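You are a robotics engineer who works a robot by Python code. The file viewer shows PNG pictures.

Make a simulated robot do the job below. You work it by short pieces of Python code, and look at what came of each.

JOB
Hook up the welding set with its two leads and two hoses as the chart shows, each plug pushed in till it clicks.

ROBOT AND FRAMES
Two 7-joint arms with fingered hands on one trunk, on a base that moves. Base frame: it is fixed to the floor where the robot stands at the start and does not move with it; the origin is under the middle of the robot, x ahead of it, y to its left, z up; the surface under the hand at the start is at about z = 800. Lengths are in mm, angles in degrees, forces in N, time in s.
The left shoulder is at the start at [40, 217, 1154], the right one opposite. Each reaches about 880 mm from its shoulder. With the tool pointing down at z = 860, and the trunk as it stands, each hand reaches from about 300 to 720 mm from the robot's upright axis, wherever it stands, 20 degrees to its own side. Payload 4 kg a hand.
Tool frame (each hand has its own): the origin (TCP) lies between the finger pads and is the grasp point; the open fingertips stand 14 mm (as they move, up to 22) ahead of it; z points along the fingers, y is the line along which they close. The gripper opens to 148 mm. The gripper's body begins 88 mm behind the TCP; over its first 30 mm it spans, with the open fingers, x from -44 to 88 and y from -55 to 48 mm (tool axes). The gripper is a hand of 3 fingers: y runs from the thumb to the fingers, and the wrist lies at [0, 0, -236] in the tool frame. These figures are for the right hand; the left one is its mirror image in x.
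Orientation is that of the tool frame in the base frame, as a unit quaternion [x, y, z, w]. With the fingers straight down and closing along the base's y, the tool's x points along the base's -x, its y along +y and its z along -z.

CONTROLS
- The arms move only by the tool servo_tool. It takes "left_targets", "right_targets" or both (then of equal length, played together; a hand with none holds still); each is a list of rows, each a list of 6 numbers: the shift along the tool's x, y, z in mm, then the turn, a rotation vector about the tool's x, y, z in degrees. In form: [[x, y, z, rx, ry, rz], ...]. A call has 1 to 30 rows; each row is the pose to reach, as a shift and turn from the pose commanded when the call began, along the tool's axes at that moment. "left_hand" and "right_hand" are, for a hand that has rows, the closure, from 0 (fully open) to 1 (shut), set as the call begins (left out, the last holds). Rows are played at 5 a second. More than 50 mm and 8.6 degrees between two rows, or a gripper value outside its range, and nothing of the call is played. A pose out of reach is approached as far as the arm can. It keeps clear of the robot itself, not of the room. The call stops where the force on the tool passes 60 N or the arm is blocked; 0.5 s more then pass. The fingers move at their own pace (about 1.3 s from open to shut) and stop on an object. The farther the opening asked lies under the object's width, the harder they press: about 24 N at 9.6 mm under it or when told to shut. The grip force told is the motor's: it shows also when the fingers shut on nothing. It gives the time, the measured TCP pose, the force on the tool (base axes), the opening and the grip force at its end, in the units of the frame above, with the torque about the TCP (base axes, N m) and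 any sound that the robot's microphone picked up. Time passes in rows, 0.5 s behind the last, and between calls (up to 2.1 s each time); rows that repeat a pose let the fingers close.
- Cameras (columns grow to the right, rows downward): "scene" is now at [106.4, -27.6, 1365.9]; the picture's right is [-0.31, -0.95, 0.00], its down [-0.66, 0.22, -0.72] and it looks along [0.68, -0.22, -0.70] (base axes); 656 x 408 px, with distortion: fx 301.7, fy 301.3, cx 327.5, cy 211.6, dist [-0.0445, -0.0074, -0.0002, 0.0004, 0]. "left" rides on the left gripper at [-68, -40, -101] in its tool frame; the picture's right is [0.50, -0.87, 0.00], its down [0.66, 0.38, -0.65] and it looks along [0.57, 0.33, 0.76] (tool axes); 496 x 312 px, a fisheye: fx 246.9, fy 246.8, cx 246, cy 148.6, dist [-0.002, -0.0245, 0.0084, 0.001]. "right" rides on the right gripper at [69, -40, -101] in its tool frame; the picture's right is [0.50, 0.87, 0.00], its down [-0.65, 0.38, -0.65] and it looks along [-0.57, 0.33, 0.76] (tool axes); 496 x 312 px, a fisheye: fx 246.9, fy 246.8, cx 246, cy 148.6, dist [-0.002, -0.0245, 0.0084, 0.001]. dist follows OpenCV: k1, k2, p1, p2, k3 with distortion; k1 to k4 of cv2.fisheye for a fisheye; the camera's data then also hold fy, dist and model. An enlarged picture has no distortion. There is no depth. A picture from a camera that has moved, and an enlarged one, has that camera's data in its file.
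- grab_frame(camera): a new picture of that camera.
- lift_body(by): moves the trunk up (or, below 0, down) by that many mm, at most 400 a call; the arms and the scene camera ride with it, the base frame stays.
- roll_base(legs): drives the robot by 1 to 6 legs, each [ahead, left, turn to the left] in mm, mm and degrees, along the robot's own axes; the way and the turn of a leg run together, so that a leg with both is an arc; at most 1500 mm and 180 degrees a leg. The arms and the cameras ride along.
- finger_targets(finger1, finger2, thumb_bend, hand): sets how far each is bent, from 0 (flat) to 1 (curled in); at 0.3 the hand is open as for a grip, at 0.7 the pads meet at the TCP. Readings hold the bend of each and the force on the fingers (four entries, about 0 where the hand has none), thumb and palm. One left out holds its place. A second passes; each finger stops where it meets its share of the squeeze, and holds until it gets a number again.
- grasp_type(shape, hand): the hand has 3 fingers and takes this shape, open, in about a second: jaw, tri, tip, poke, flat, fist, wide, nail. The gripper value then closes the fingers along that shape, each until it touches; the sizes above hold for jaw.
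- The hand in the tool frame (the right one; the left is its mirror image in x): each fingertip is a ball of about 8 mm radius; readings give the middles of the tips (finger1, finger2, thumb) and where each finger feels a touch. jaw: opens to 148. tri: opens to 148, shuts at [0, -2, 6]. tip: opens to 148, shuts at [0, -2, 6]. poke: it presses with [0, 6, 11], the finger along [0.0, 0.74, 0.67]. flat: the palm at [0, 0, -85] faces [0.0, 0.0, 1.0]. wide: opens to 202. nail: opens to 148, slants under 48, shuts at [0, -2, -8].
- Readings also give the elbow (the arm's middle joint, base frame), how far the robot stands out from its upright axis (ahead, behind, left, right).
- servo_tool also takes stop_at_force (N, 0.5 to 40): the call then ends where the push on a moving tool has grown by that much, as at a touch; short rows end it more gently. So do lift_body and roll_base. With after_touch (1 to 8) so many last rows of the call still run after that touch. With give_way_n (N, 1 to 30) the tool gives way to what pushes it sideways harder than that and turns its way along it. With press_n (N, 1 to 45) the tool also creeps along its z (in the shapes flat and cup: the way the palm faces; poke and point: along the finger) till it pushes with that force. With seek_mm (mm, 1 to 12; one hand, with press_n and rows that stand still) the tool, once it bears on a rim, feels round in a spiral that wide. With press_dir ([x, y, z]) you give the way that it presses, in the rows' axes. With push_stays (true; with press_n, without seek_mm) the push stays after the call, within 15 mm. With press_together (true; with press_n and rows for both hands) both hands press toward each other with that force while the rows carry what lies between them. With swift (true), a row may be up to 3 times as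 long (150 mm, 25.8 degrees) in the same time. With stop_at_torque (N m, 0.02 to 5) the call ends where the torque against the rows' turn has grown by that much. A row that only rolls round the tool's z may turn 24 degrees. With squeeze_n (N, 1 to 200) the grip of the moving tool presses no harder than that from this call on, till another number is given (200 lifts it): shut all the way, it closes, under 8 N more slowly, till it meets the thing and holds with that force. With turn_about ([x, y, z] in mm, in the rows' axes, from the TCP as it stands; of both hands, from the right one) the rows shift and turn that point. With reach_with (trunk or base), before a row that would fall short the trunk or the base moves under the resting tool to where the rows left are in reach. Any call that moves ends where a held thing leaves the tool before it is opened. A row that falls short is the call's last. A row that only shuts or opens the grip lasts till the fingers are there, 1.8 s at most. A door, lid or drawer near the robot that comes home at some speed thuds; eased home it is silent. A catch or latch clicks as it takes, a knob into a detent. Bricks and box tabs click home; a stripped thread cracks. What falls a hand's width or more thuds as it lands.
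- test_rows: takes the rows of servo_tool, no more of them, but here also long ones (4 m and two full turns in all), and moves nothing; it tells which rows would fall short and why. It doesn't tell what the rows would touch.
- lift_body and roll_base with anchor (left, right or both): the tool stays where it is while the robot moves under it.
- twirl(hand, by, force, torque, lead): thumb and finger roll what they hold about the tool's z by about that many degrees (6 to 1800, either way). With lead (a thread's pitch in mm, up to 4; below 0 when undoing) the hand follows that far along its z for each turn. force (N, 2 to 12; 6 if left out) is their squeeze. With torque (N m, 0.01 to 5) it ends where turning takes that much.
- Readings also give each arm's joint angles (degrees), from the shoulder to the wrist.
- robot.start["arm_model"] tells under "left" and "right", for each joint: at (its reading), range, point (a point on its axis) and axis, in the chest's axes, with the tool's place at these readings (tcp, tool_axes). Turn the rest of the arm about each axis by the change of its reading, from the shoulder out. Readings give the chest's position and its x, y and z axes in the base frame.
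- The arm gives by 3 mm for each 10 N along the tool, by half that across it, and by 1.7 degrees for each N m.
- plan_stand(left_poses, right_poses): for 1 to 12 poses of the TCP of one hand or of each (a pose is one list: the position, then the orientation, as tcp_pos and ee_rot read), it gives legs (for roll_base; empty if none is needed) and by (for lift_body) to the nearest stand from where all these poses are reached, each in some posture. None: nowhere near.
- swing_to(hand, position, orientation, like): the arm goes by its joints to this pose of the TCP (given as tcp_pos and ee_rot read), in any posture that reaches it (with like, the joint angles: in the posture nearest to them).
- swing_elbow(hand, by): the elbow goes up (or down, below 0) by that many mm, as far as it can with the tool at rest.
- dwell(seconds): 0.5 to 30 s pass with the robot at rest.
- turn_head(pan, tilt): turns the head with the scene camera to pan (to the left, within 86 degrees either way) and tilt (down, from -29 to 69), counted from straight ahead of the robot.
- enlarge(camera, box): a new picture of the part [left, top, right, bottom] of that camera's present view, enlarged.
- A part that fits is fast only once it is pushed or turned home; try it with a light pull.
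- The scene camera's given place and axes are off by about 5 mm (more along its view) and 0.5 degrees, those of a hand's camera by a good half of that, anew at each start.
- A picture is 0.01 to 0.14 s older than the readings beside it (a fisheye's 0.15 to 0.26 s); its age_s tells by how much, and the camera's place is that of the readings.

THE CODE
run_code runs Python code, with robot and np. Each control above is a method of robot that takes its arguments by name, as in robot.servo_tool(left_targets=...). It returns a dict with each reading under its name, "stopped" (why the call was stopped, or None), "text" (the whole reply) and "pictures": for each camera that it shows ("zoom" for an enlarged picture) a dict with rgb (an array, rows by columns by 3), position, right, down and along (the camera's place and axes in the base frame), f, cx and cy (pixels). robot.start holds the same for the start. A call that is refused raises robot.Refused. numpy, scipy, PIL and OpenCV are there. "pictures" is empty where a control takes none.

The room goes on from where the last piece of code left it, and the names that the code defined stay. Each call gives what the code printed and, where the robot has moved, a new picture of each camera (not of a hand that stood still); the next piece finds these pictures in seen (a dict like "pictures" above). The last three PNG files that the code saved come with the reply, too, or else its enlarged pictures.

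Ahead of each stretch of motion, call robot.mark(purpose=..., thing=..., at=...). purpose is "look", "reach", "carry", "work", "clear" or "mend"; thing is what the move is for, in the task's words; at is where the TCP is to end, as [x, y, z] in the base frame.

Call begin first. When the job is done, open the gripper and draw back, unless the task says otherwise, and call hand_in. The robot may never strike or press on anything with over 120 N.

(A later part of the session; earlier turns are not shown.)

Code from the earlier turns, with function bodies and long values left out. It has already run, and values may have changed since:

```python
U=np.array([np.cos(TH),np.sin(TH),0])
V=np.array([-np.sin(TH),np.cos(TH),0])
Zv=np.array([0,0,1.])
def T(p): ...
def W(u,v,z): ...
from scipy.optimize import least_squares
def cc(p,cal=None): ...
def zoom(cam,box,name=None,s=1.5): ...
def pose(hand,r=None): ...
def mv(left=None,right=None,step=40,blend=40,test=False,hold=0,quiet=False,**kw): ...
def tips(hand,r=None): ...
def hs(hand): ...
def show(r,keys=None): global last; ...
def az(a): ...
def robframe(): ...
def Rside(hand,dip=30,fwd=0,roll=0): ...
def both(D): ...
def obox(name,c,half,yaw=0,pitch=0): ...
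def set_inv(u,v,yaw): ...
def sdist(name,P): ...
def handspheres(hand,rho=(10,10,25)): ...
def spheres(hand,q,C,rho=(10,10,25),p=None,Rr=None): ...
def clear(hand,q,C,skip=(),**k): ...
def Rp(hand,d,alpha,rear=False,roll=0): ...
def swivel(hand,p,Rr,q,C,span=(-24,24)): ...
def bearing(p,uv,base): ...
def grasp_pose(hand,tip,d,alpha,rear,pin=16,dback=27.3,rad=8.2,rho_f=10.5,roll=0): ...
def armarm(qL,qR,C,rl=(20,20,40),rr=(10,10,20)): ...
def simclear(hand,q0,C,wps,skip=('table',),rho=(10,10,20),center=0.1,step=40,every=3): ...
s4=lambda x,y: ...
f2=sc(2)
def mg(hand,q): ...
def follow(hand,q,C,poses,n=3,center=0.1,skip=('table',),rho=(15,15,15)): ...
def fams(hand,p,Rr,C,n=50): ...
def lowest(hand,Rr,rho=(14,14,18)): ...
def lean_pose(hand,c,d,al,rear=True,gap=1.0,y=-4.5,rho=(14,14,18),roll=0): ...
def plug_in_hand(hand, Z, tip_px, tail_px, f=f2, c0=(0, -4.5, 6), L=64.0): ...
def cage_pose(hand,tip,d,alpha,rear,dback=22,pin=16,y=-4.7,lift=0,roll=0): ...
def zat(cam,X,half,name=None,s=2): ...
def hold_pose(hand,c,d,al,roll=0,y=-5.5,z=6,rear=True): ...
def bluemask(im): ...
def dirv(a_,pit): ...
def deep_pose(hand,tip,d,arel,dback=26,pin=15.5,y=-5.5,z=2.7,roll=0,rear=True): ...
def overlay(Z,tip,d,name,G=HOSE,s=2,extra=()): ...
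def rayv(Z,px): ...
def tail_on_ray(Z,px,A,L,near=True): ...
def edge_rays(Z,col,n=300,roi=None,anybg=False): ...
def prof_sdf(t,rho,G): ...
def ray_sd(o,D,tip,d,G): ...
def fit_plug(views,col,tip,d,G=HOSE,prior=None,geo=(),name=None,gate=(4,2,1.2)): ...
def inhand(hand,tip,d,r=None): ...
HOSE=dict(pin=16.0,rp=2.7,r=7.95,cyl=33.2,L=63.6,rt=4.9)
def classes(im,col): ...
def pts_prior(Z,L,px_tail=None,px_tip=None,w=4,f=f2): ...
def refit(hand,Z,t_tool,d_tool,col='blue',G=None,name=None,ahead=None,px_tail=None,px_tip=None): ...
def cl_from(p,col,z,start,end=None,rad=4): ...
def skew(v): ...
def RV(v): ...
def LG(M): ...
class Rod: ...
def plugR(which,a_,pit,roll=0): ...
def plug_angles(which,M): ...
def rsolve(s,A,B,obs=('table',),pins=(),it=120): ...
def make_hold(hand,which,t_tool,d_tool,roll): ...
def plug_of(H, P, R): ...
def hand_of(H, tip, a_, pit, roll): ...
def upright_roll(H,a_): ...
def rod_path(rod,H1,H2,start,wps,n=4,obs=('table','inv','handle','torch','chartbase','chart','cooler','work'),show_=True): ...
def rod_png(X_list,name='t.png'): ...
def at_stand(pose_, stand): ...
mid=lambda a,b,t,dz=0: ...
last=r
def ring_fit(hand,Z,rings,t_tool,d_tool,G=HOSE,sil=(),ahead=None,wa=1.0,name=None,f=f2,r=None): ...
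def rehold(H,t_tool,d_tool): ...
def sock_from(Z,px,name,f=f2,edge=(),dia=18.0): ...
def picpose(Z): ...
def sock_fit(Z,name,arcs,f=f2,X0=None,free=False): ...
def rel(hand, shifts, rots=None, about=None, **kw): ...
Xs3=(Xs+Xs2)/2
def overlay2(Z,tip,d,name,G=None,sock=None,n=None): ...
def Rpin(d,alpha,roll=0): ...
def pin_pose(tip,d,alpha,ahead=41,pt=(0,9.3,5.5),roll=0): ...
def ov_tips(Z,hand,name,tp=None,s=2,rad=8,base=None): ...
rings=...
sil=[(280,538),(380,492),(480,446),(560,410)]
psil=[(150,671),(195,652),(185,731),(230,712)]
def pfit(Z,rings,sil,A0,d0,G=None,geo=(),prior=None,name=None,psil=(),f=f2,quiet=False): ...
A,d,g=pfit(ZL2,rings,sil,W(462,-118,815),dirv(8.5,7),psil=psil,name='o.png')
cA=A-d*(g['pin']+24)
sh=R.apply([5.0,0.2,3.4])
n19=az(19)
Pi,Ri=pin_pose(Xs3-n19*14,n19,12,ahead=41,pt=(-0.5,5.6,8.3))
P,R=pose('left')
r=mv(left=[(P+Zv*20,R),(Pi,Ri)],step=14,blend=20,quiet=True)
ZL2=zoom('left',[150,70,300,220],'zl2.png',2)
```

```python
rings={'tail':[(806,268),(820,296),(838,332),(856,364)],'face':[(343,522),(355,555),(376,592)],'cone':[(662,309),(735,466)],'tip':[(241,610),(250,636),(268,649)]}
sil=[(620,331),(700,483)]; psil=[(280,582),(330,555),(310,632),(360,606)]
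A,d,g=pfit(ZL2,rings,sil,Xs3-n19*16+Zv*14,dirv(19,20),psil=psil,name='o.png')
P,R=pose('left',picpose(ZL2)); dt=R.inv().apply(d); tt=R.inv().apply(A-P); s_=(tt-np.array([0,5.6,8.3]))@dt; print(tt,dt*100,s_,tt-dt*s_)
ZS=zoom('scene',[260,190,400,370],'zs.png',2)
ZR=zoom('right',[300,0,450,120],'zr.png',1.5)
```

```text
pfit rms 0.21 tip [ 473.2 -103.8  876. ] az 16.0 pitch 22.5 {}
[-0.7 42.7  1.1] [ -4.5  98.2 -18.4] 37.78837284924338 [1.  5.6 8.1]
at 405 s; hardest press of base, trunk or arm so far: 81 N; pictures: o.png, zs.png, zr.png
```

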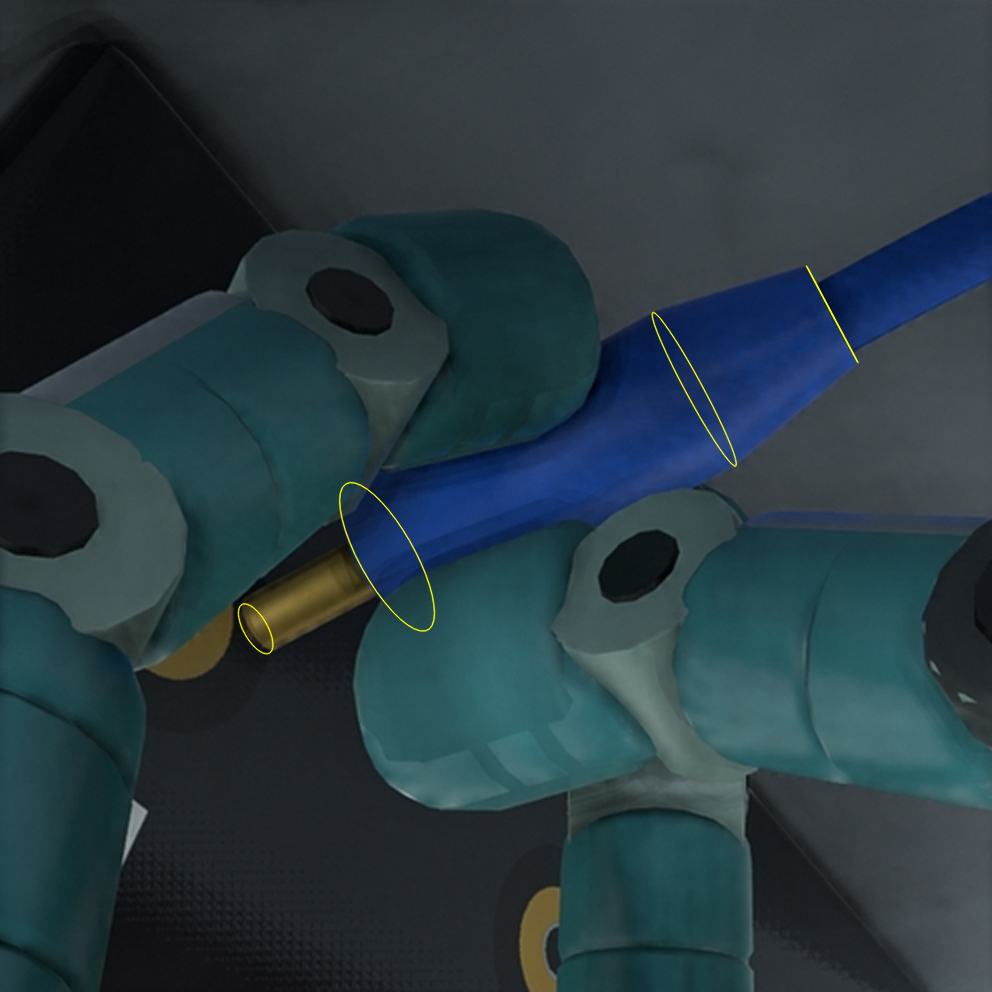

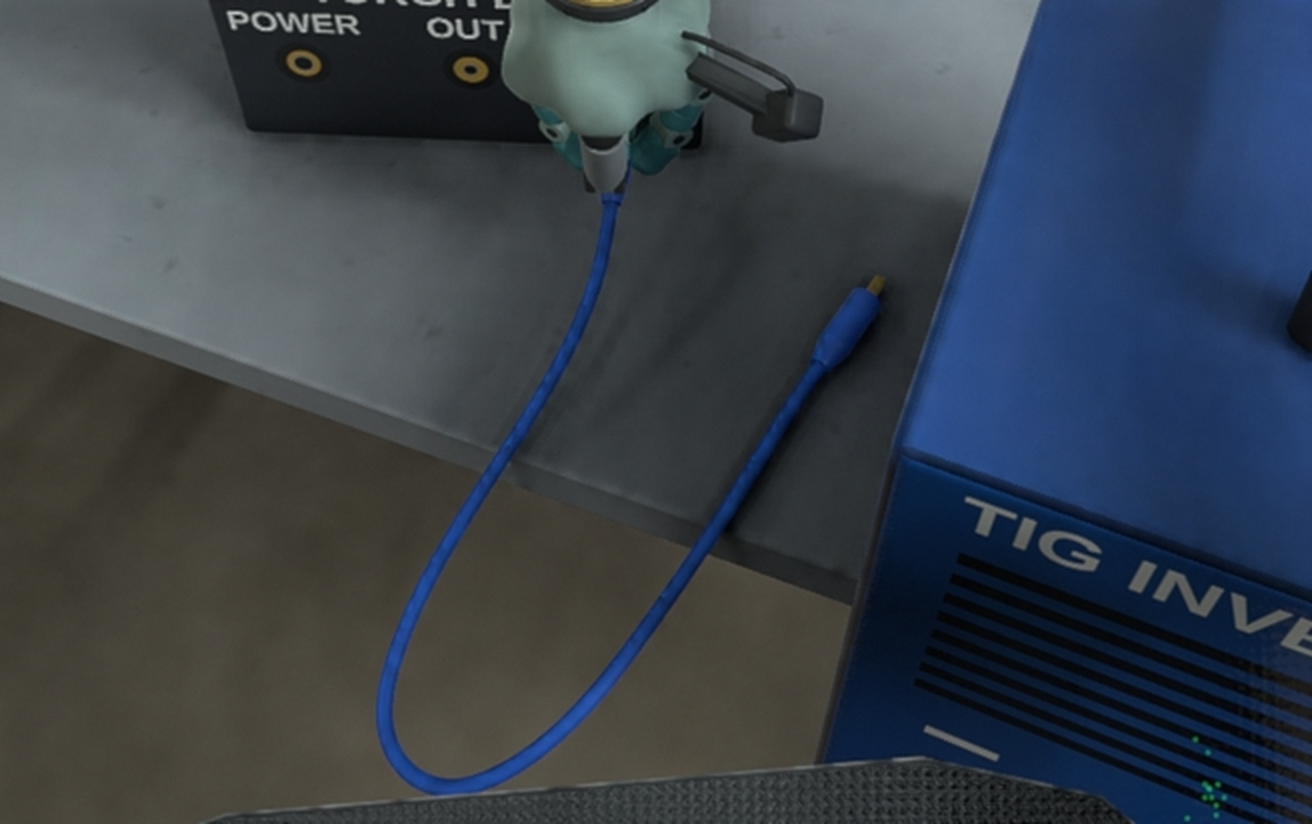

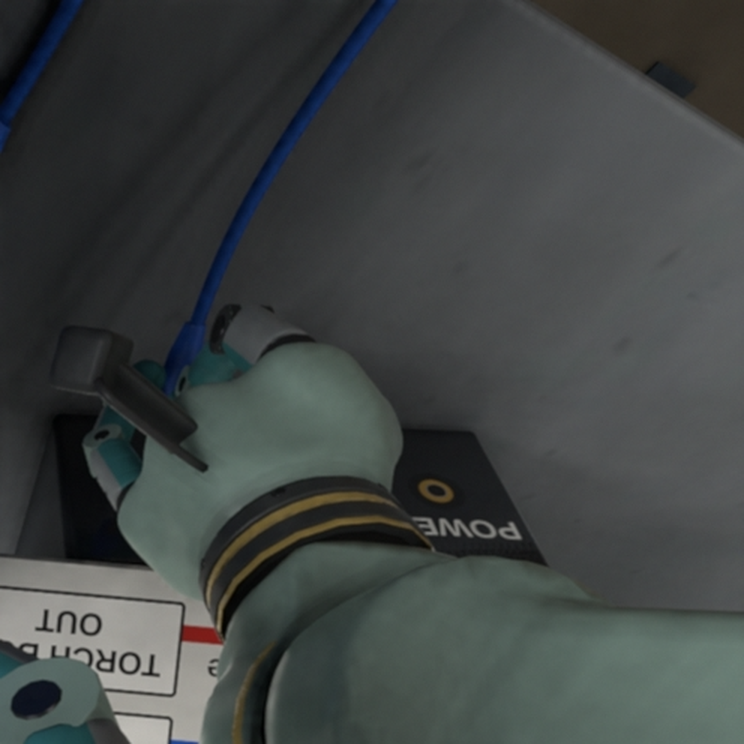

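```python
Xs=sock_fit(ZL2,'IN',{18:[(233,606),(231,635),(218,662),(195,677),(170,680),(147,671)]},X0=Xs3)
P,R=pose('left',picpose(ZL2)); pv=A-d*37.8; print(T(pv),T(P),T(pose('left')[0]))
tgt=Xs-n19*4-dirv(19,16.5)*37.8; sh=tgt-pv; print(T(sh))
Pn=pose('left')[0]
robot.mark(purpose='carry',thing='blue water hose',at=[float(x) for x in Pn+sh])
r=rel('left',[sh*.5,sh],rots=[Zv*1,Zv*2],about=Pn+(pv-P)); print(last.get('left_touch'))
ZL2=zoom('left',[150,70,300,220],'zl2.png',2)
```

```text
socket [491.6 -95.7 865.2] rms 0.04
[ 439.6 -113.4  861.6] [ 433.2 -116.7  868.3] [ 430.5 -116.1  867.9]
[13.9  4.7 -7.2]
moved [15.   5.4 -7.6] | None | heard None | F [-0.1 -0.9 -0.9]
   left w 17.1 F 4.8 bend [0.66, 0.66, 0.87] ff [4.8, 4.5, 0.1, 0.0, 0.0, 0.1] tips [[-14.2, 5.1, 7.8], [13.6, 7.0, 7.3], [-0.5, 17.2, -18.1]] force [-0.1 -0.9 -0.9] tq [-0.02, -0.01, -0.02]
[[-8.2, 4.7, 7.5], [7.2, 6.3, 8.7], None]
at 406 s; hardest press of base, trunk or arm so far: 81 N; pictures: scene, left, zl2.png
```

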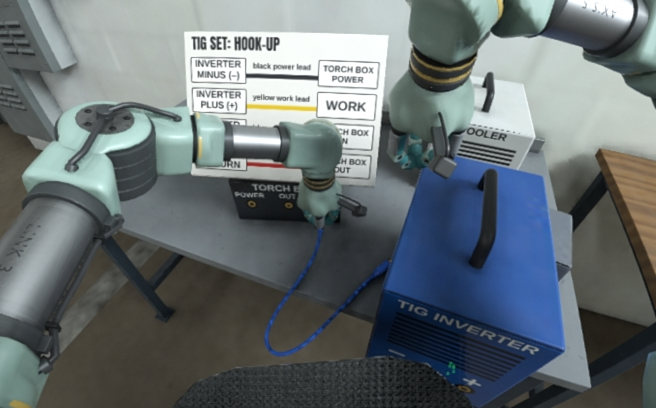

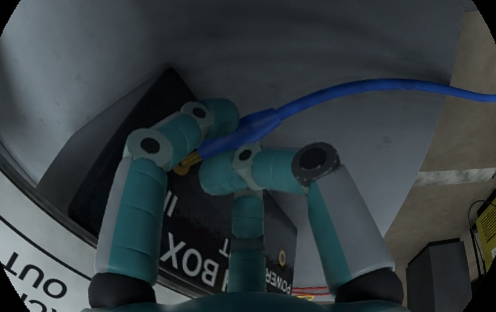

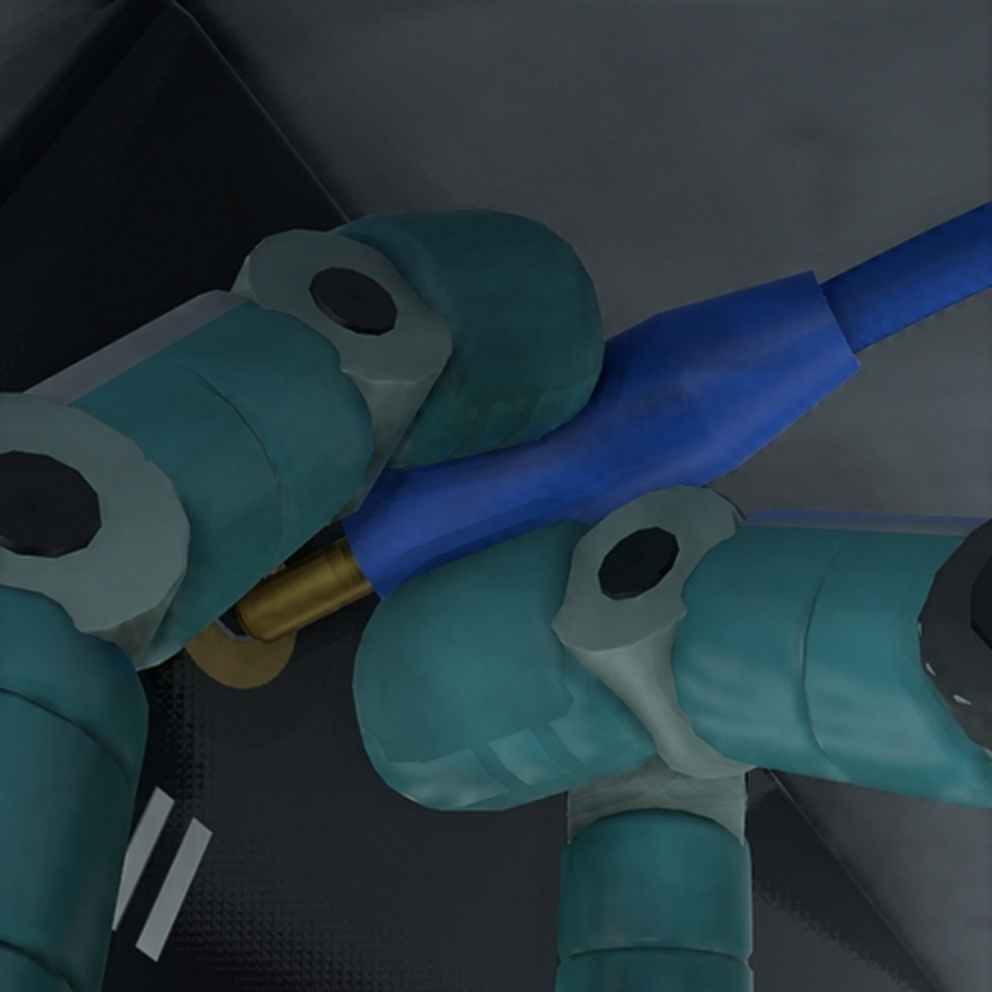

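```python
rings={'tail':[(811,272),(824,300),(842,336),(860,367)],'face':[(342,522),(355,555),(380,593)],'cone':[(664,311),(738,468)],'tip':[(235,606),(244,629),(262,642)]}
sil=[(620,334),(700,486)]; psil=[(280,571),(330,545),(310,623),(360,599)]
A,d,g=pfit(ZL2,rings,sil,Xs-n19*4,dirv(18,20),psil=psil)
P,R=pose('left',picpose(ZL2)); dt=R.inv().apply(d); tt=R.inv().apply(A-P); s_=(tt-np.array([0,5.6,8.3]))@dt; print(tt,dt*100,s_,tt-dt*s_)
ZL3=zoom('left',[160,135,220,195],'zl3.png',2)
```

```text
pfit rms 0.20 tip [486.4 -97.6 868.1] az 15.9 pitch 22.3 {}
[-1.9 42.5  1. ] [ -7.6  98.  -18.3] 37.66512021349246 [0.9 5.6 7.9]
at 406 s; hardest press of base, trunk or arm so far: 81 N; pictures: zl3.png
```

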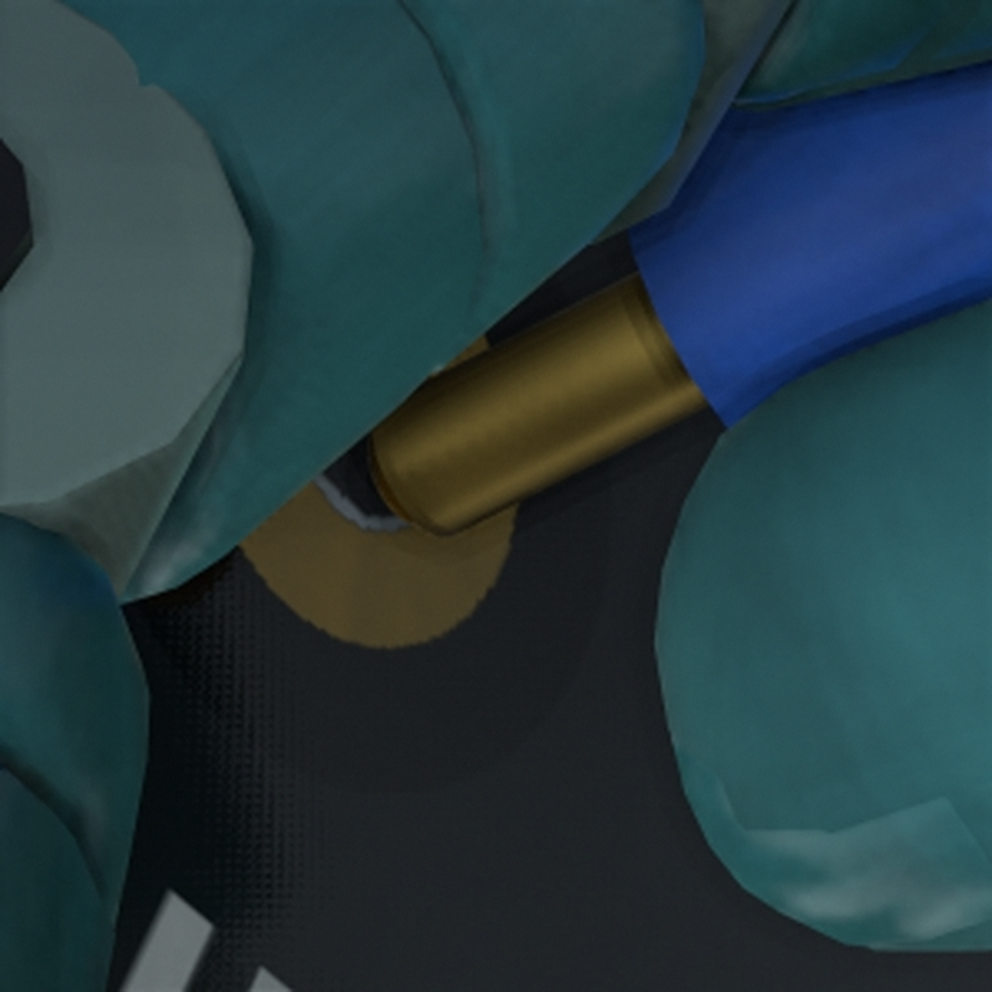

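```python
arcs={18:[(243,548),(290,605),(340,640),(390,648),(450,630),(495,585),(515,510),(487,338)],8.4:[(315,483),(345,515),(380,530),(408,527)],30.2:[(400,793),(480,770),(560,700),(603,600)]}
lf19=np.cross(Zv,n19)
for free in (False,True):
    Xq=sock_fit(ZL3,'IN',arcs,X0=Xs,free=free); e=A-Xq; print('tip-sock: along %.1f left %.1f up %.1f'%(e@n19,e@lf19,e[2]))
print(T(cc(ZL3)['position']),T(cc(ZL2)['position']), T(Xq-cc(ZL3)['position']))
```

```text
socket [491.3 -94.5 862.8] rms 0.18
tip-sock: along -5.6 left -1.4 up 5.3
socket [493.6 -91.  860.3] rms 0.11
tip-sock: along -8.9 left -3.9 up 7.9
[ 412.1 -197.1  951.1] [ 412.1 -197.1  951.1] [ 81.5 106.1 -90.9]
at 406 s; hardest press of base, trunk or arm so far: 81 N; pictures: none, as the robot has not moved
```

```python
sh=n19*4.4+lf19*1.8-Zv*5.8
robot.mark(purpose='work',thing='blue water hose into TORCH BOX IN',at=[float(x) for x in pose('left')[0]+sh+n19*16])
r=rel('left',[sh*.5-n19*1,sh],stop_at_force=2.5); print(last.get('left_touch'))
ZL2=zoom('left',[150,70,300,220],'zl2.png',2); ZL3=zoom('left',[160,135,220,195],'zl3.png',2)
```

```text
moved [ 3.7  2.9 -4.2] | None | heard None | F [ 0.1  0.1 -0.2]
   left w 17.1 F 4.3 bend [0.66, 0.66, 0.88] ff [4.7, 4.5, 0.0, 0.0, 0.0, 0.0] tips [[-14.2, 5.1, 7.8], [13.6, 7.0, 7.3], [-0.5, 17.2, -18.1]] force [ 0.1  0.1 -0.2] tq [0.0, -0.01, -0.05]
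[[-8.0, 5.0, 7.6], [7.6, 6.1, 8.5], None]
at 407 s; hardest press of base, trunk or arm so far: 81 N; pictures: scene, left, zl2.png, zl3.png
```

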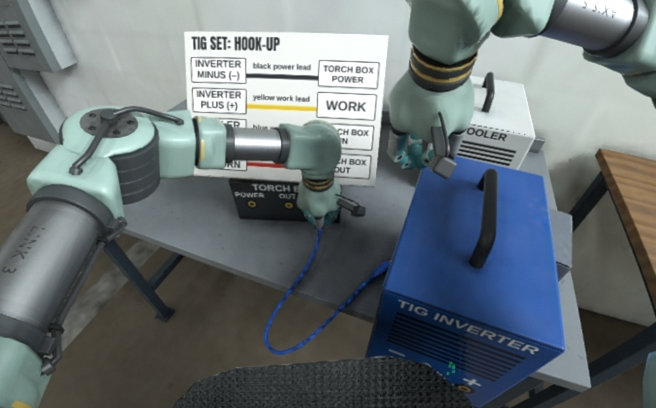

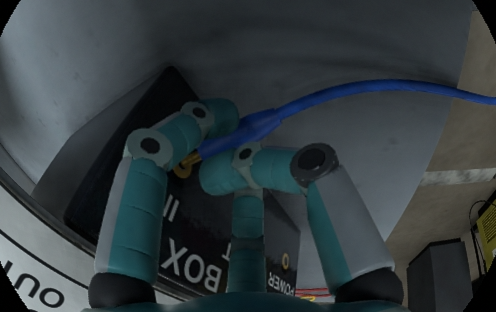

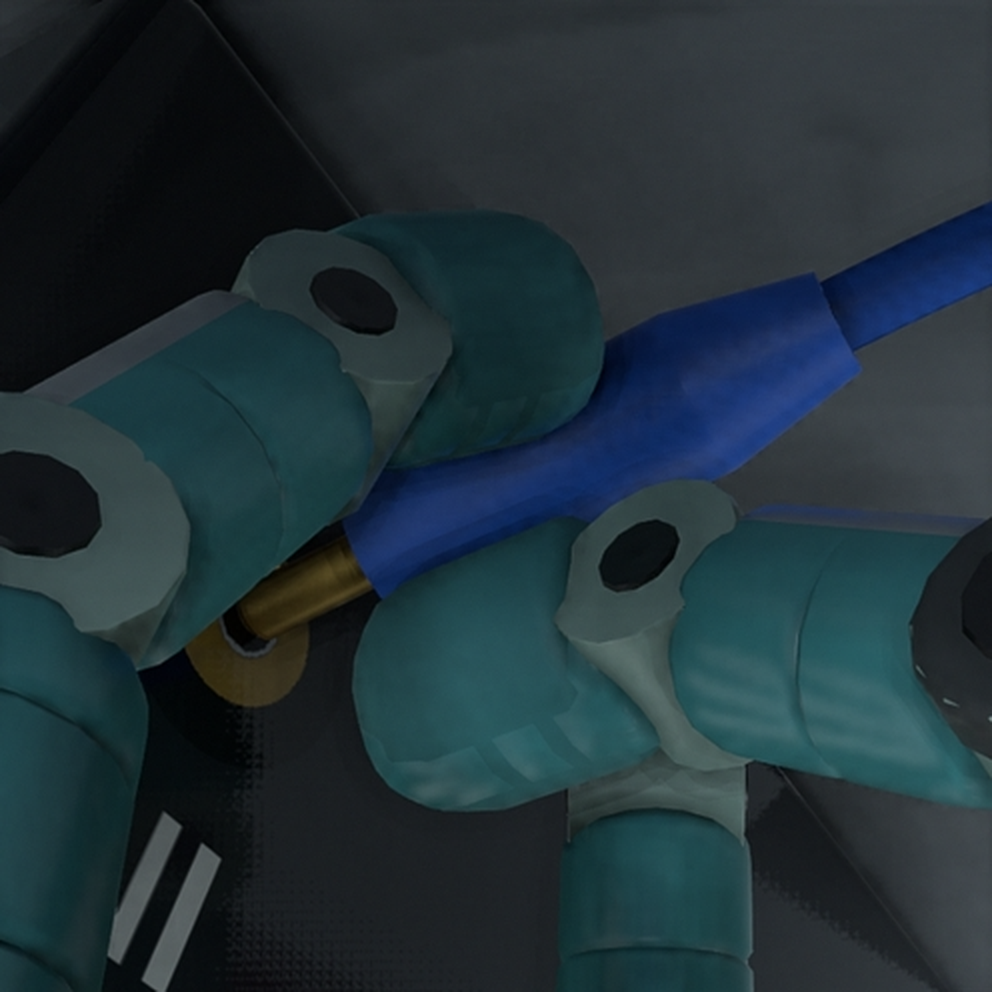

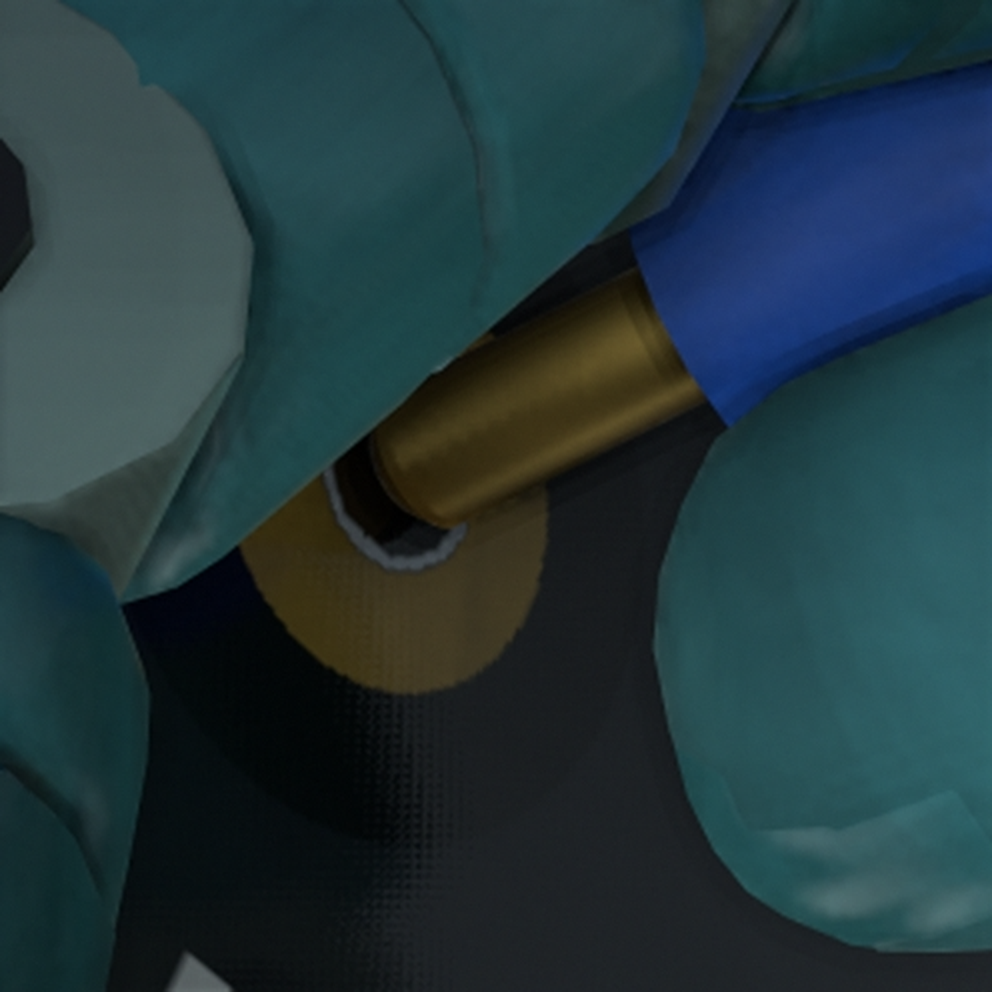

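```python
arcs={18:[(241,548),(280,620),(340,675),(410,694),(480,675),(530,610),(549,520),(545,485),(492,333)],8.4:[(324,470),(335,520),(370,560),(410,571),(450,557),(467,525)]}
P,R=pose('left',picpose(ZL3)); A=P+R.apply(tt); d=R.apply(dt)
r3={'tip':[(372,445),(385,485),(415,517),(445,528)],'face':[(632,233),(650,290),(690,370),(728,425)]}; ps3=[(440,373),(520,328),(620,277),(520,499),(600,457),(690,410)]
A,d,g=pfit(ZL3,r3,[],A,d,psil=ps3,prior=lambda A_,d_:np.r_[0.5*(A_-d_*37.7-(P+R.apply([0.6,5.6,8.0]))),3*(d_-R.apply(dt))],name='o.png')
print(R.inv().apply(A-P))
for free in (False,True):
    Xq=sock_fit(ZL3,'IN',arcs,X0=Xs,free=free); e=A-Xq; print('tip-sock: along %.1f left %.1f up %.1f'%(e@n19,e@lf19,e[2]))
```

```text
pfit rms 0.12 tip [491.6 -94.2 860.6] az 16.4 pitch 21.8 {}
[-1.8 42.5  1.4]
socket [491.5 -95.  860.8] rms 0.27
tip-sock: along 0.3 left 0.7 up -0.2
socket [494.9 -90.1 857.1] rms 0.15
tip-sock: along -4.5 left -2.8 up 3.4
at 407 s; hardest press of base, trunk or arm so far: 81 N; pictures: o.png
```

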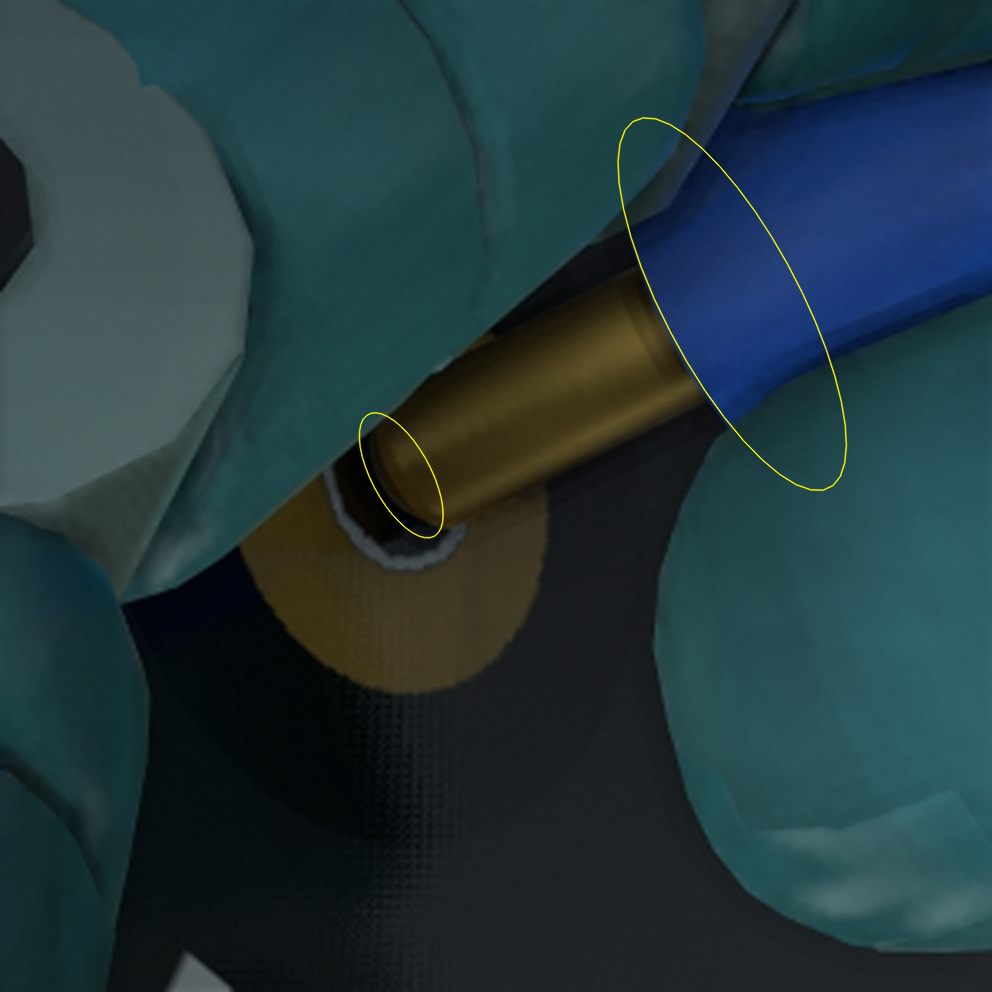

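```python
sh=(n19+lf19*0.35-Zv*0.35)*3.2
r=rel('left',[sh/3,sh*2/3,sh],stop_at_force=2.0); print(last.get('left_touch'))
ZL2=zoom('left',[150,70,300,220],'zl2.png',2); ZL3=zoom('left',[160,135,220,195],'zl3.png',2)
```

```text
moved [ 2.9  1.7 -1.9] | None | heard None | F [-0.3 -1.4  0.6]
   left w 16.9 F 4.7 bend [0.66, 0.66, 0.89] ff [4.7, 4.6, 0.0, 0.1, 0.0, 0.1] tips [[-13.9, 4.0, 7.1], [13.6, 7.0, 7.3], [-0.5, 17.2, -18.1]] force [-0.3 -1.4  0.6] tq [0.01, -0.01, -0.02]
[[-7.1, 5.5, 8.1], [7.9, 5.6, 9.0], None]
at 408 s; hardest press of base, trunk or arm so far: 81 N; pictures: scene, left, zl2.png, zl3.png
```

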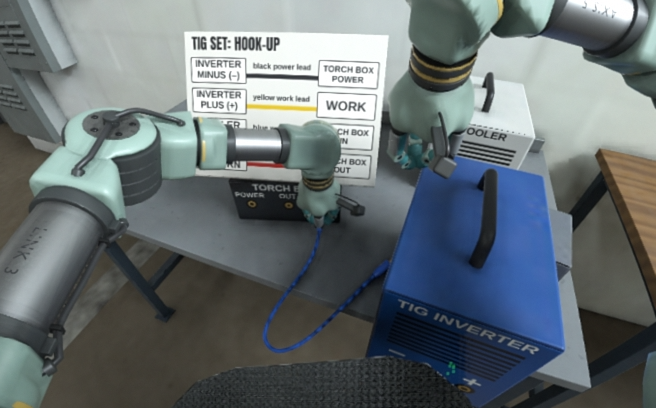

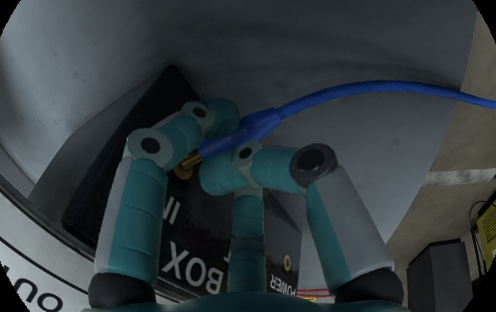

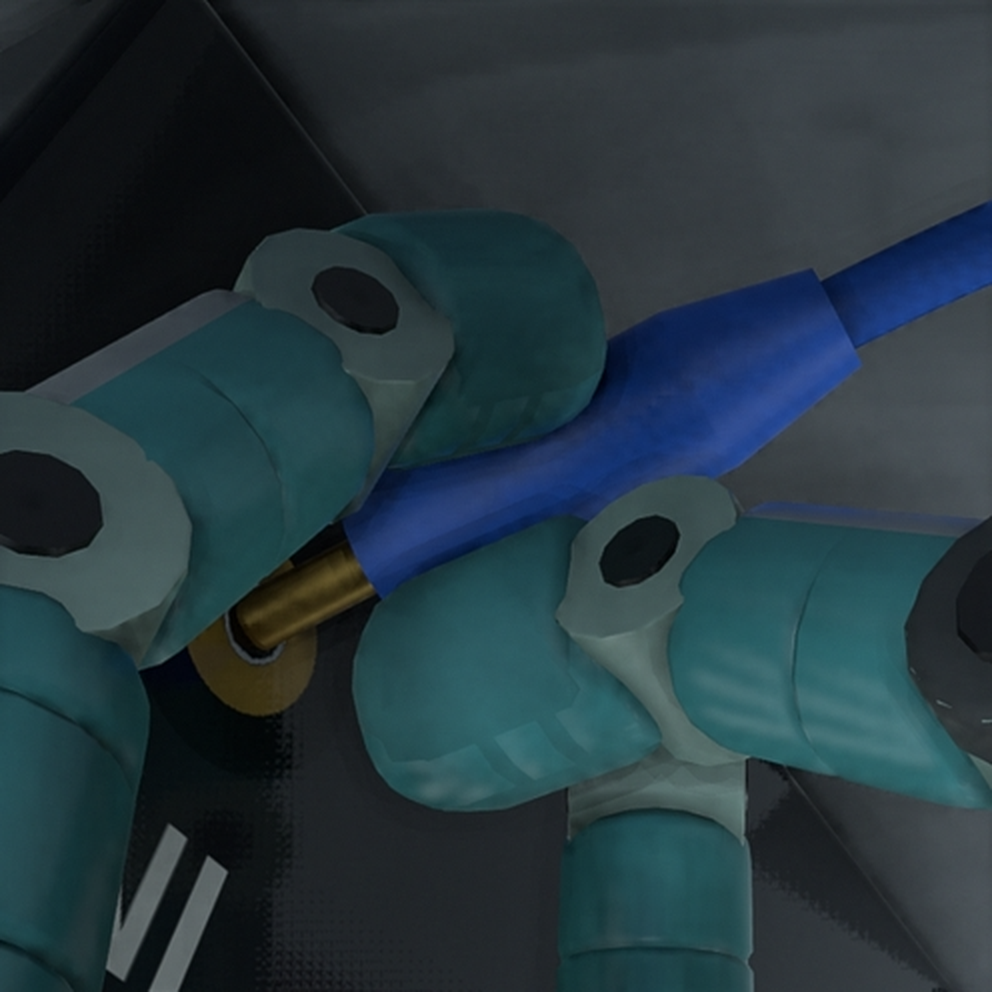

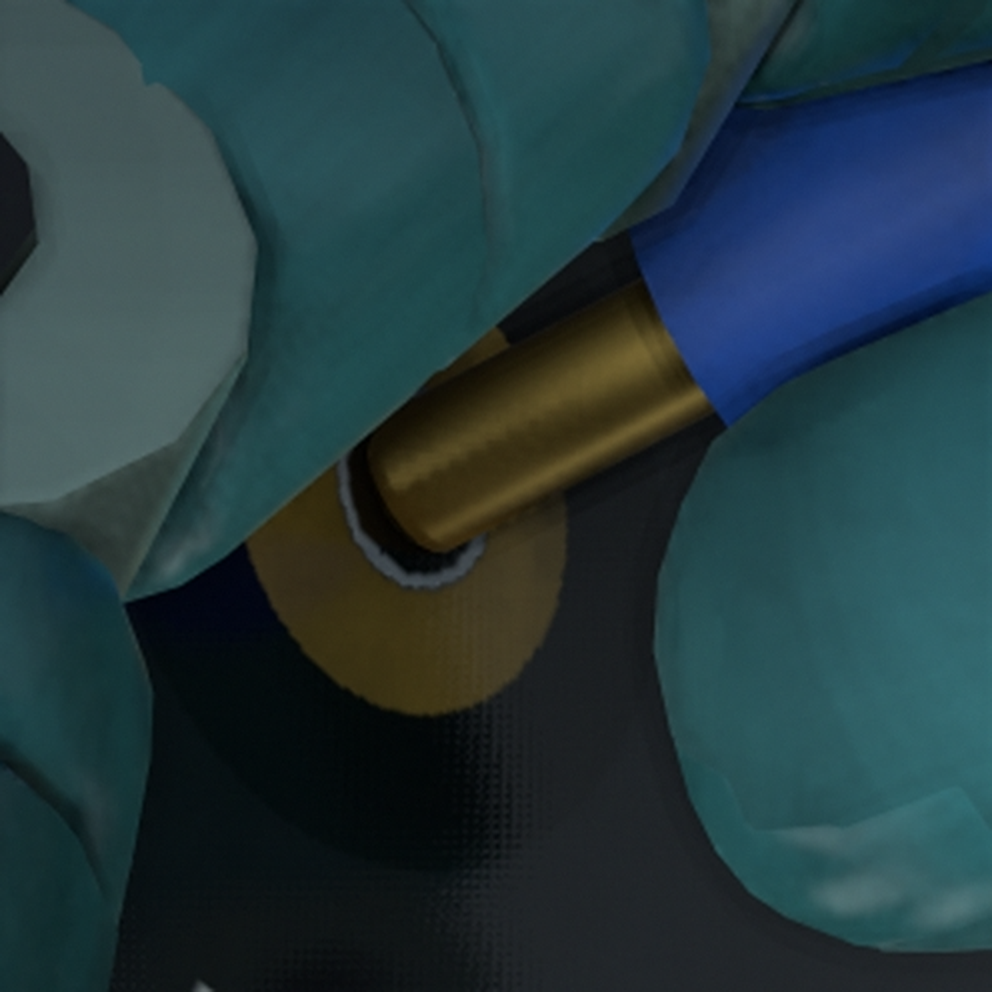

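```python
sh=dirv(18,15)*4.0
r=rel('left',[sh/4,sh/2,sh*3/4,sh],stop_at_force=3.0); print(last.get('left_touch'))
ZL2=zoom('left',[150,70,300,220],'zl2.png',2); ZL3=zoom('left',[160,135,220,195],'zl3.png',2)
```

```text
moved [ 2.8  2.4 -0.8] | None | heard None | F [-1.  -0.8 -0.8]
   left w 16.6 F 3.0 bend [0.68, 0.68, 0.88] ff [3.3, 3.4, 0.1, 0.0, 0.0, 0.1] tips [[-12.1, 3.4, 6.8], [10.9, 4.4, 7.2], [-0.2, 18.0, -19.0]] force [-1.  -0.8 -0.8] tq [-0.04, 0.0, -0.01]
[[-9.6, 4.0, 6.7], [7.2, 4.2, 6.7], None]
at 409 s; hardest press of base, trunk or arm so far: 81 N; pictures: scene, left, zl2.png, zl3.png
```

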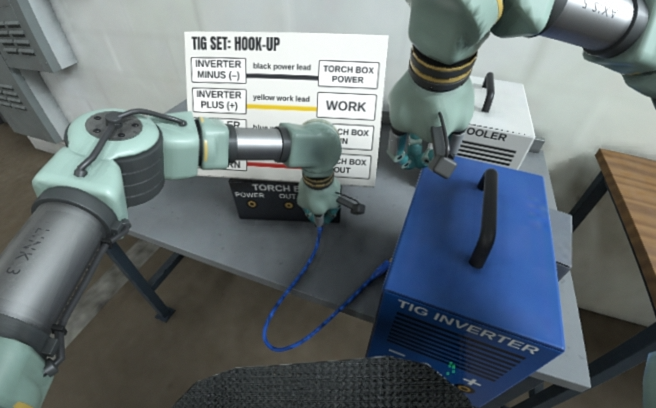

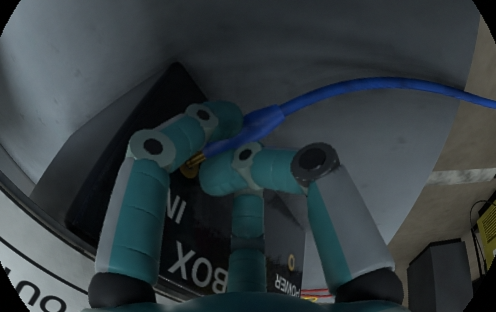

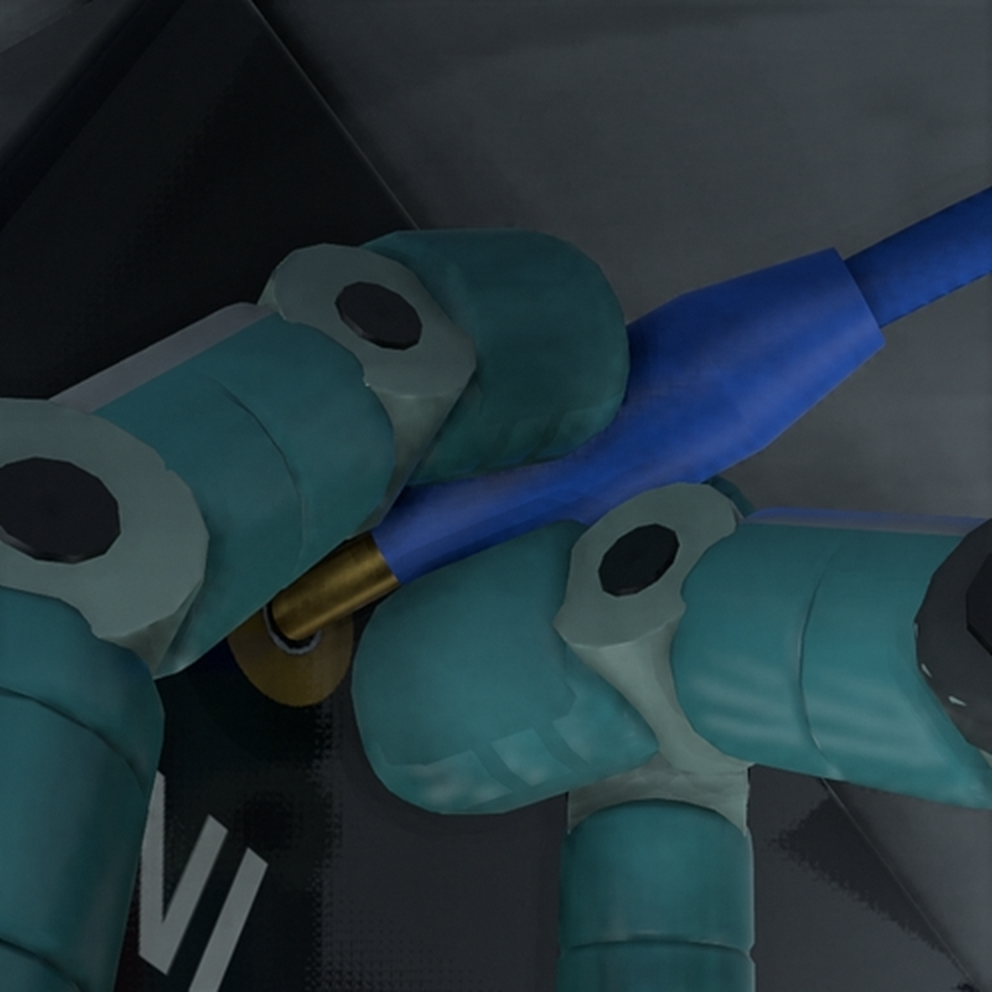

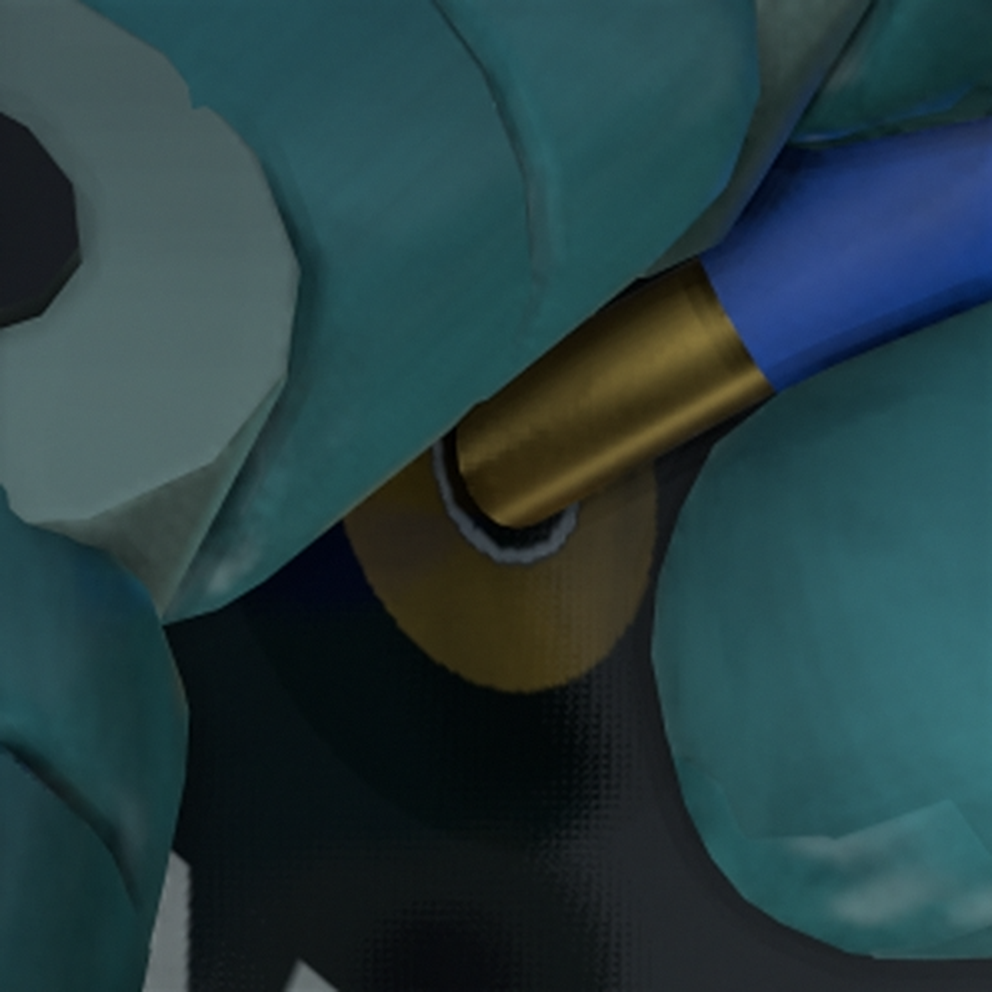

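```python
rings={'tail':[(834,250),(850,280),(868,313),(884,344)],'face':[(369,532),(383,560),(400,583)],'cone':[(686,294),(764,447)]}
sil=[(640,319),(720,472)]; psil=[(310,571),(355,540),(330,621),(380,596)]
A,d,g=pfit(ZL2,rings,sil,A+n19*2,dirv(18,24),psil=psil,name='o.png')
P,R=pose('left',picpose(ZL2)); dt=R.inv().apply(d); tt=R.inv().apply(A-P); s_=(tt-np.array([0,4,7]))@dt; print(tt,dt*100,s_,tt-dt*s_)
arcs={18:[(345,522),(380,600),(440,665),(520,693),(590,665),(640,595),(657,510),(652,465)],8.4:[(432,450),(442,505),(478,548),(520,564),(562,547),(578,510)]}
for free in (False,True):
    Xq=sock_fit(ZL3,'IN',arcs,X0=Xs,free=free); e=A-Xq; print('tip-sock: along %.1f left %.1f up %.1f'%(e@n19,e@lf19,e[2]))
```

```text
pfit rms 0.19 tip [495.5 -89.6 859.8] az 20.9 pitch 18.3 {}
[-0.1 39.7  2.1] [  0.5  99.4 -11.2] 35.97302869323015 [-0.3  3.9  6.2]
socket [491.5 -94.9 863.7] rms 0.30
tip-sock: along 5.5 left 3.8 up -3.9
socket [495.6 -88.6 859. ] rms 0.18
tip-sock: along -0.4 left -0.9 up 0.8
at 409 s; hardest press of base, trunk or arm so far: 81 N; pictures: o.png
```

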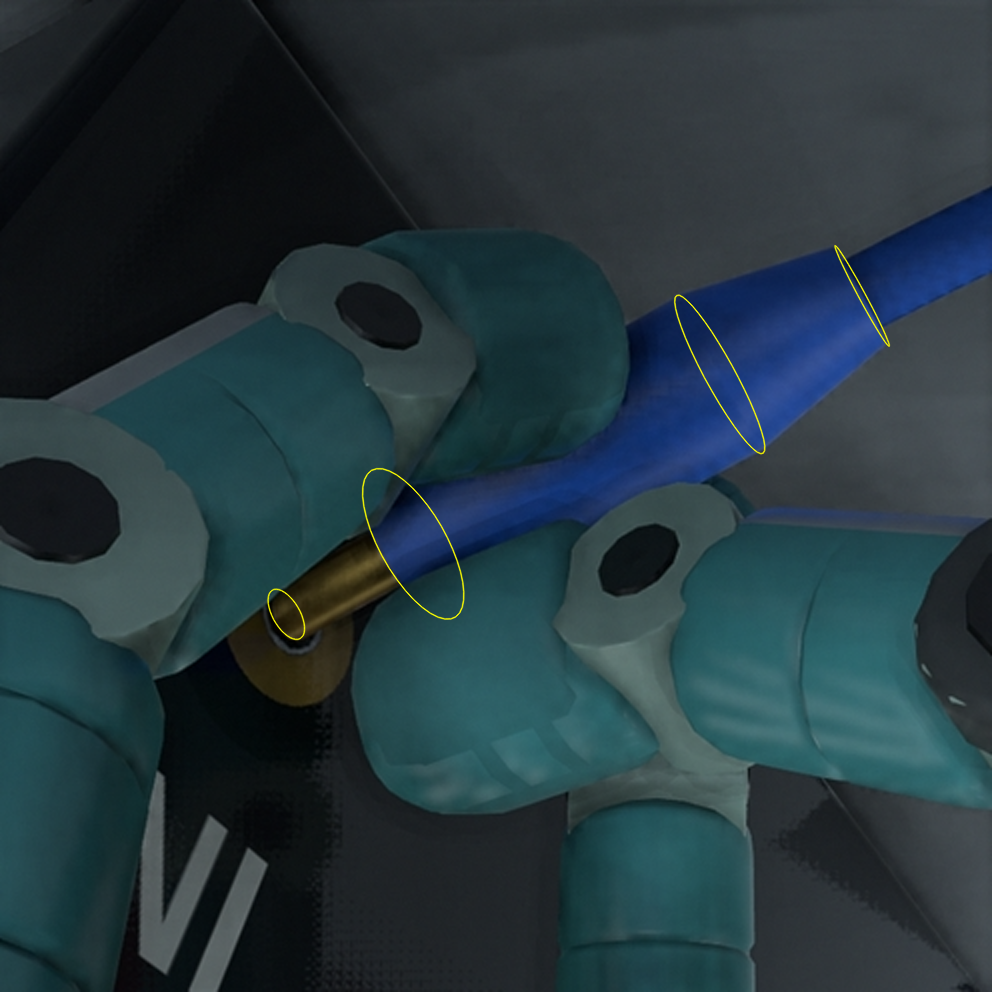

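```python
S=[n19*a+Zv*b for a,b in [(0.7,1.9),(1.4,3.8),(2.2,5.7),(3.0,7.5),(3.8,9.2),(4.8,10.6)]]
r=rel('left',S,stop_at_force=6.0); print(last.get('left_touch'))
ZL2=zoom('left',[150,70,300,220],'zl2.png',2); ZL3=zoom('left',[170,125,230,185],'zl3.png',2)
```

```text
moved [ 5.4  1.7 10.3] | None | heard None | F [-2.3 -1.4 -2.1]
   left w 18.3 F 3.7 bend [0.68, 0.69, 0.89] ff [3.9, 3.5, 0.0, 0.1, 0.0, 0.0] tips [[-10.9, 3.2, 5.8], [10.0, 2.5, 5.4], [-0.4, 17.4, -20.9]] force [-2.3 -1.4 -2.1] tq [-0.02, 0.02, 0.0]
[[-7.9, 5.4, 12.7], [5.7, 4.1, 10.2], None]
at 411 s; hardest press of base, trunk or arm so far: 81 N; pictures: scene, left, zl2.png, zl3.png
```

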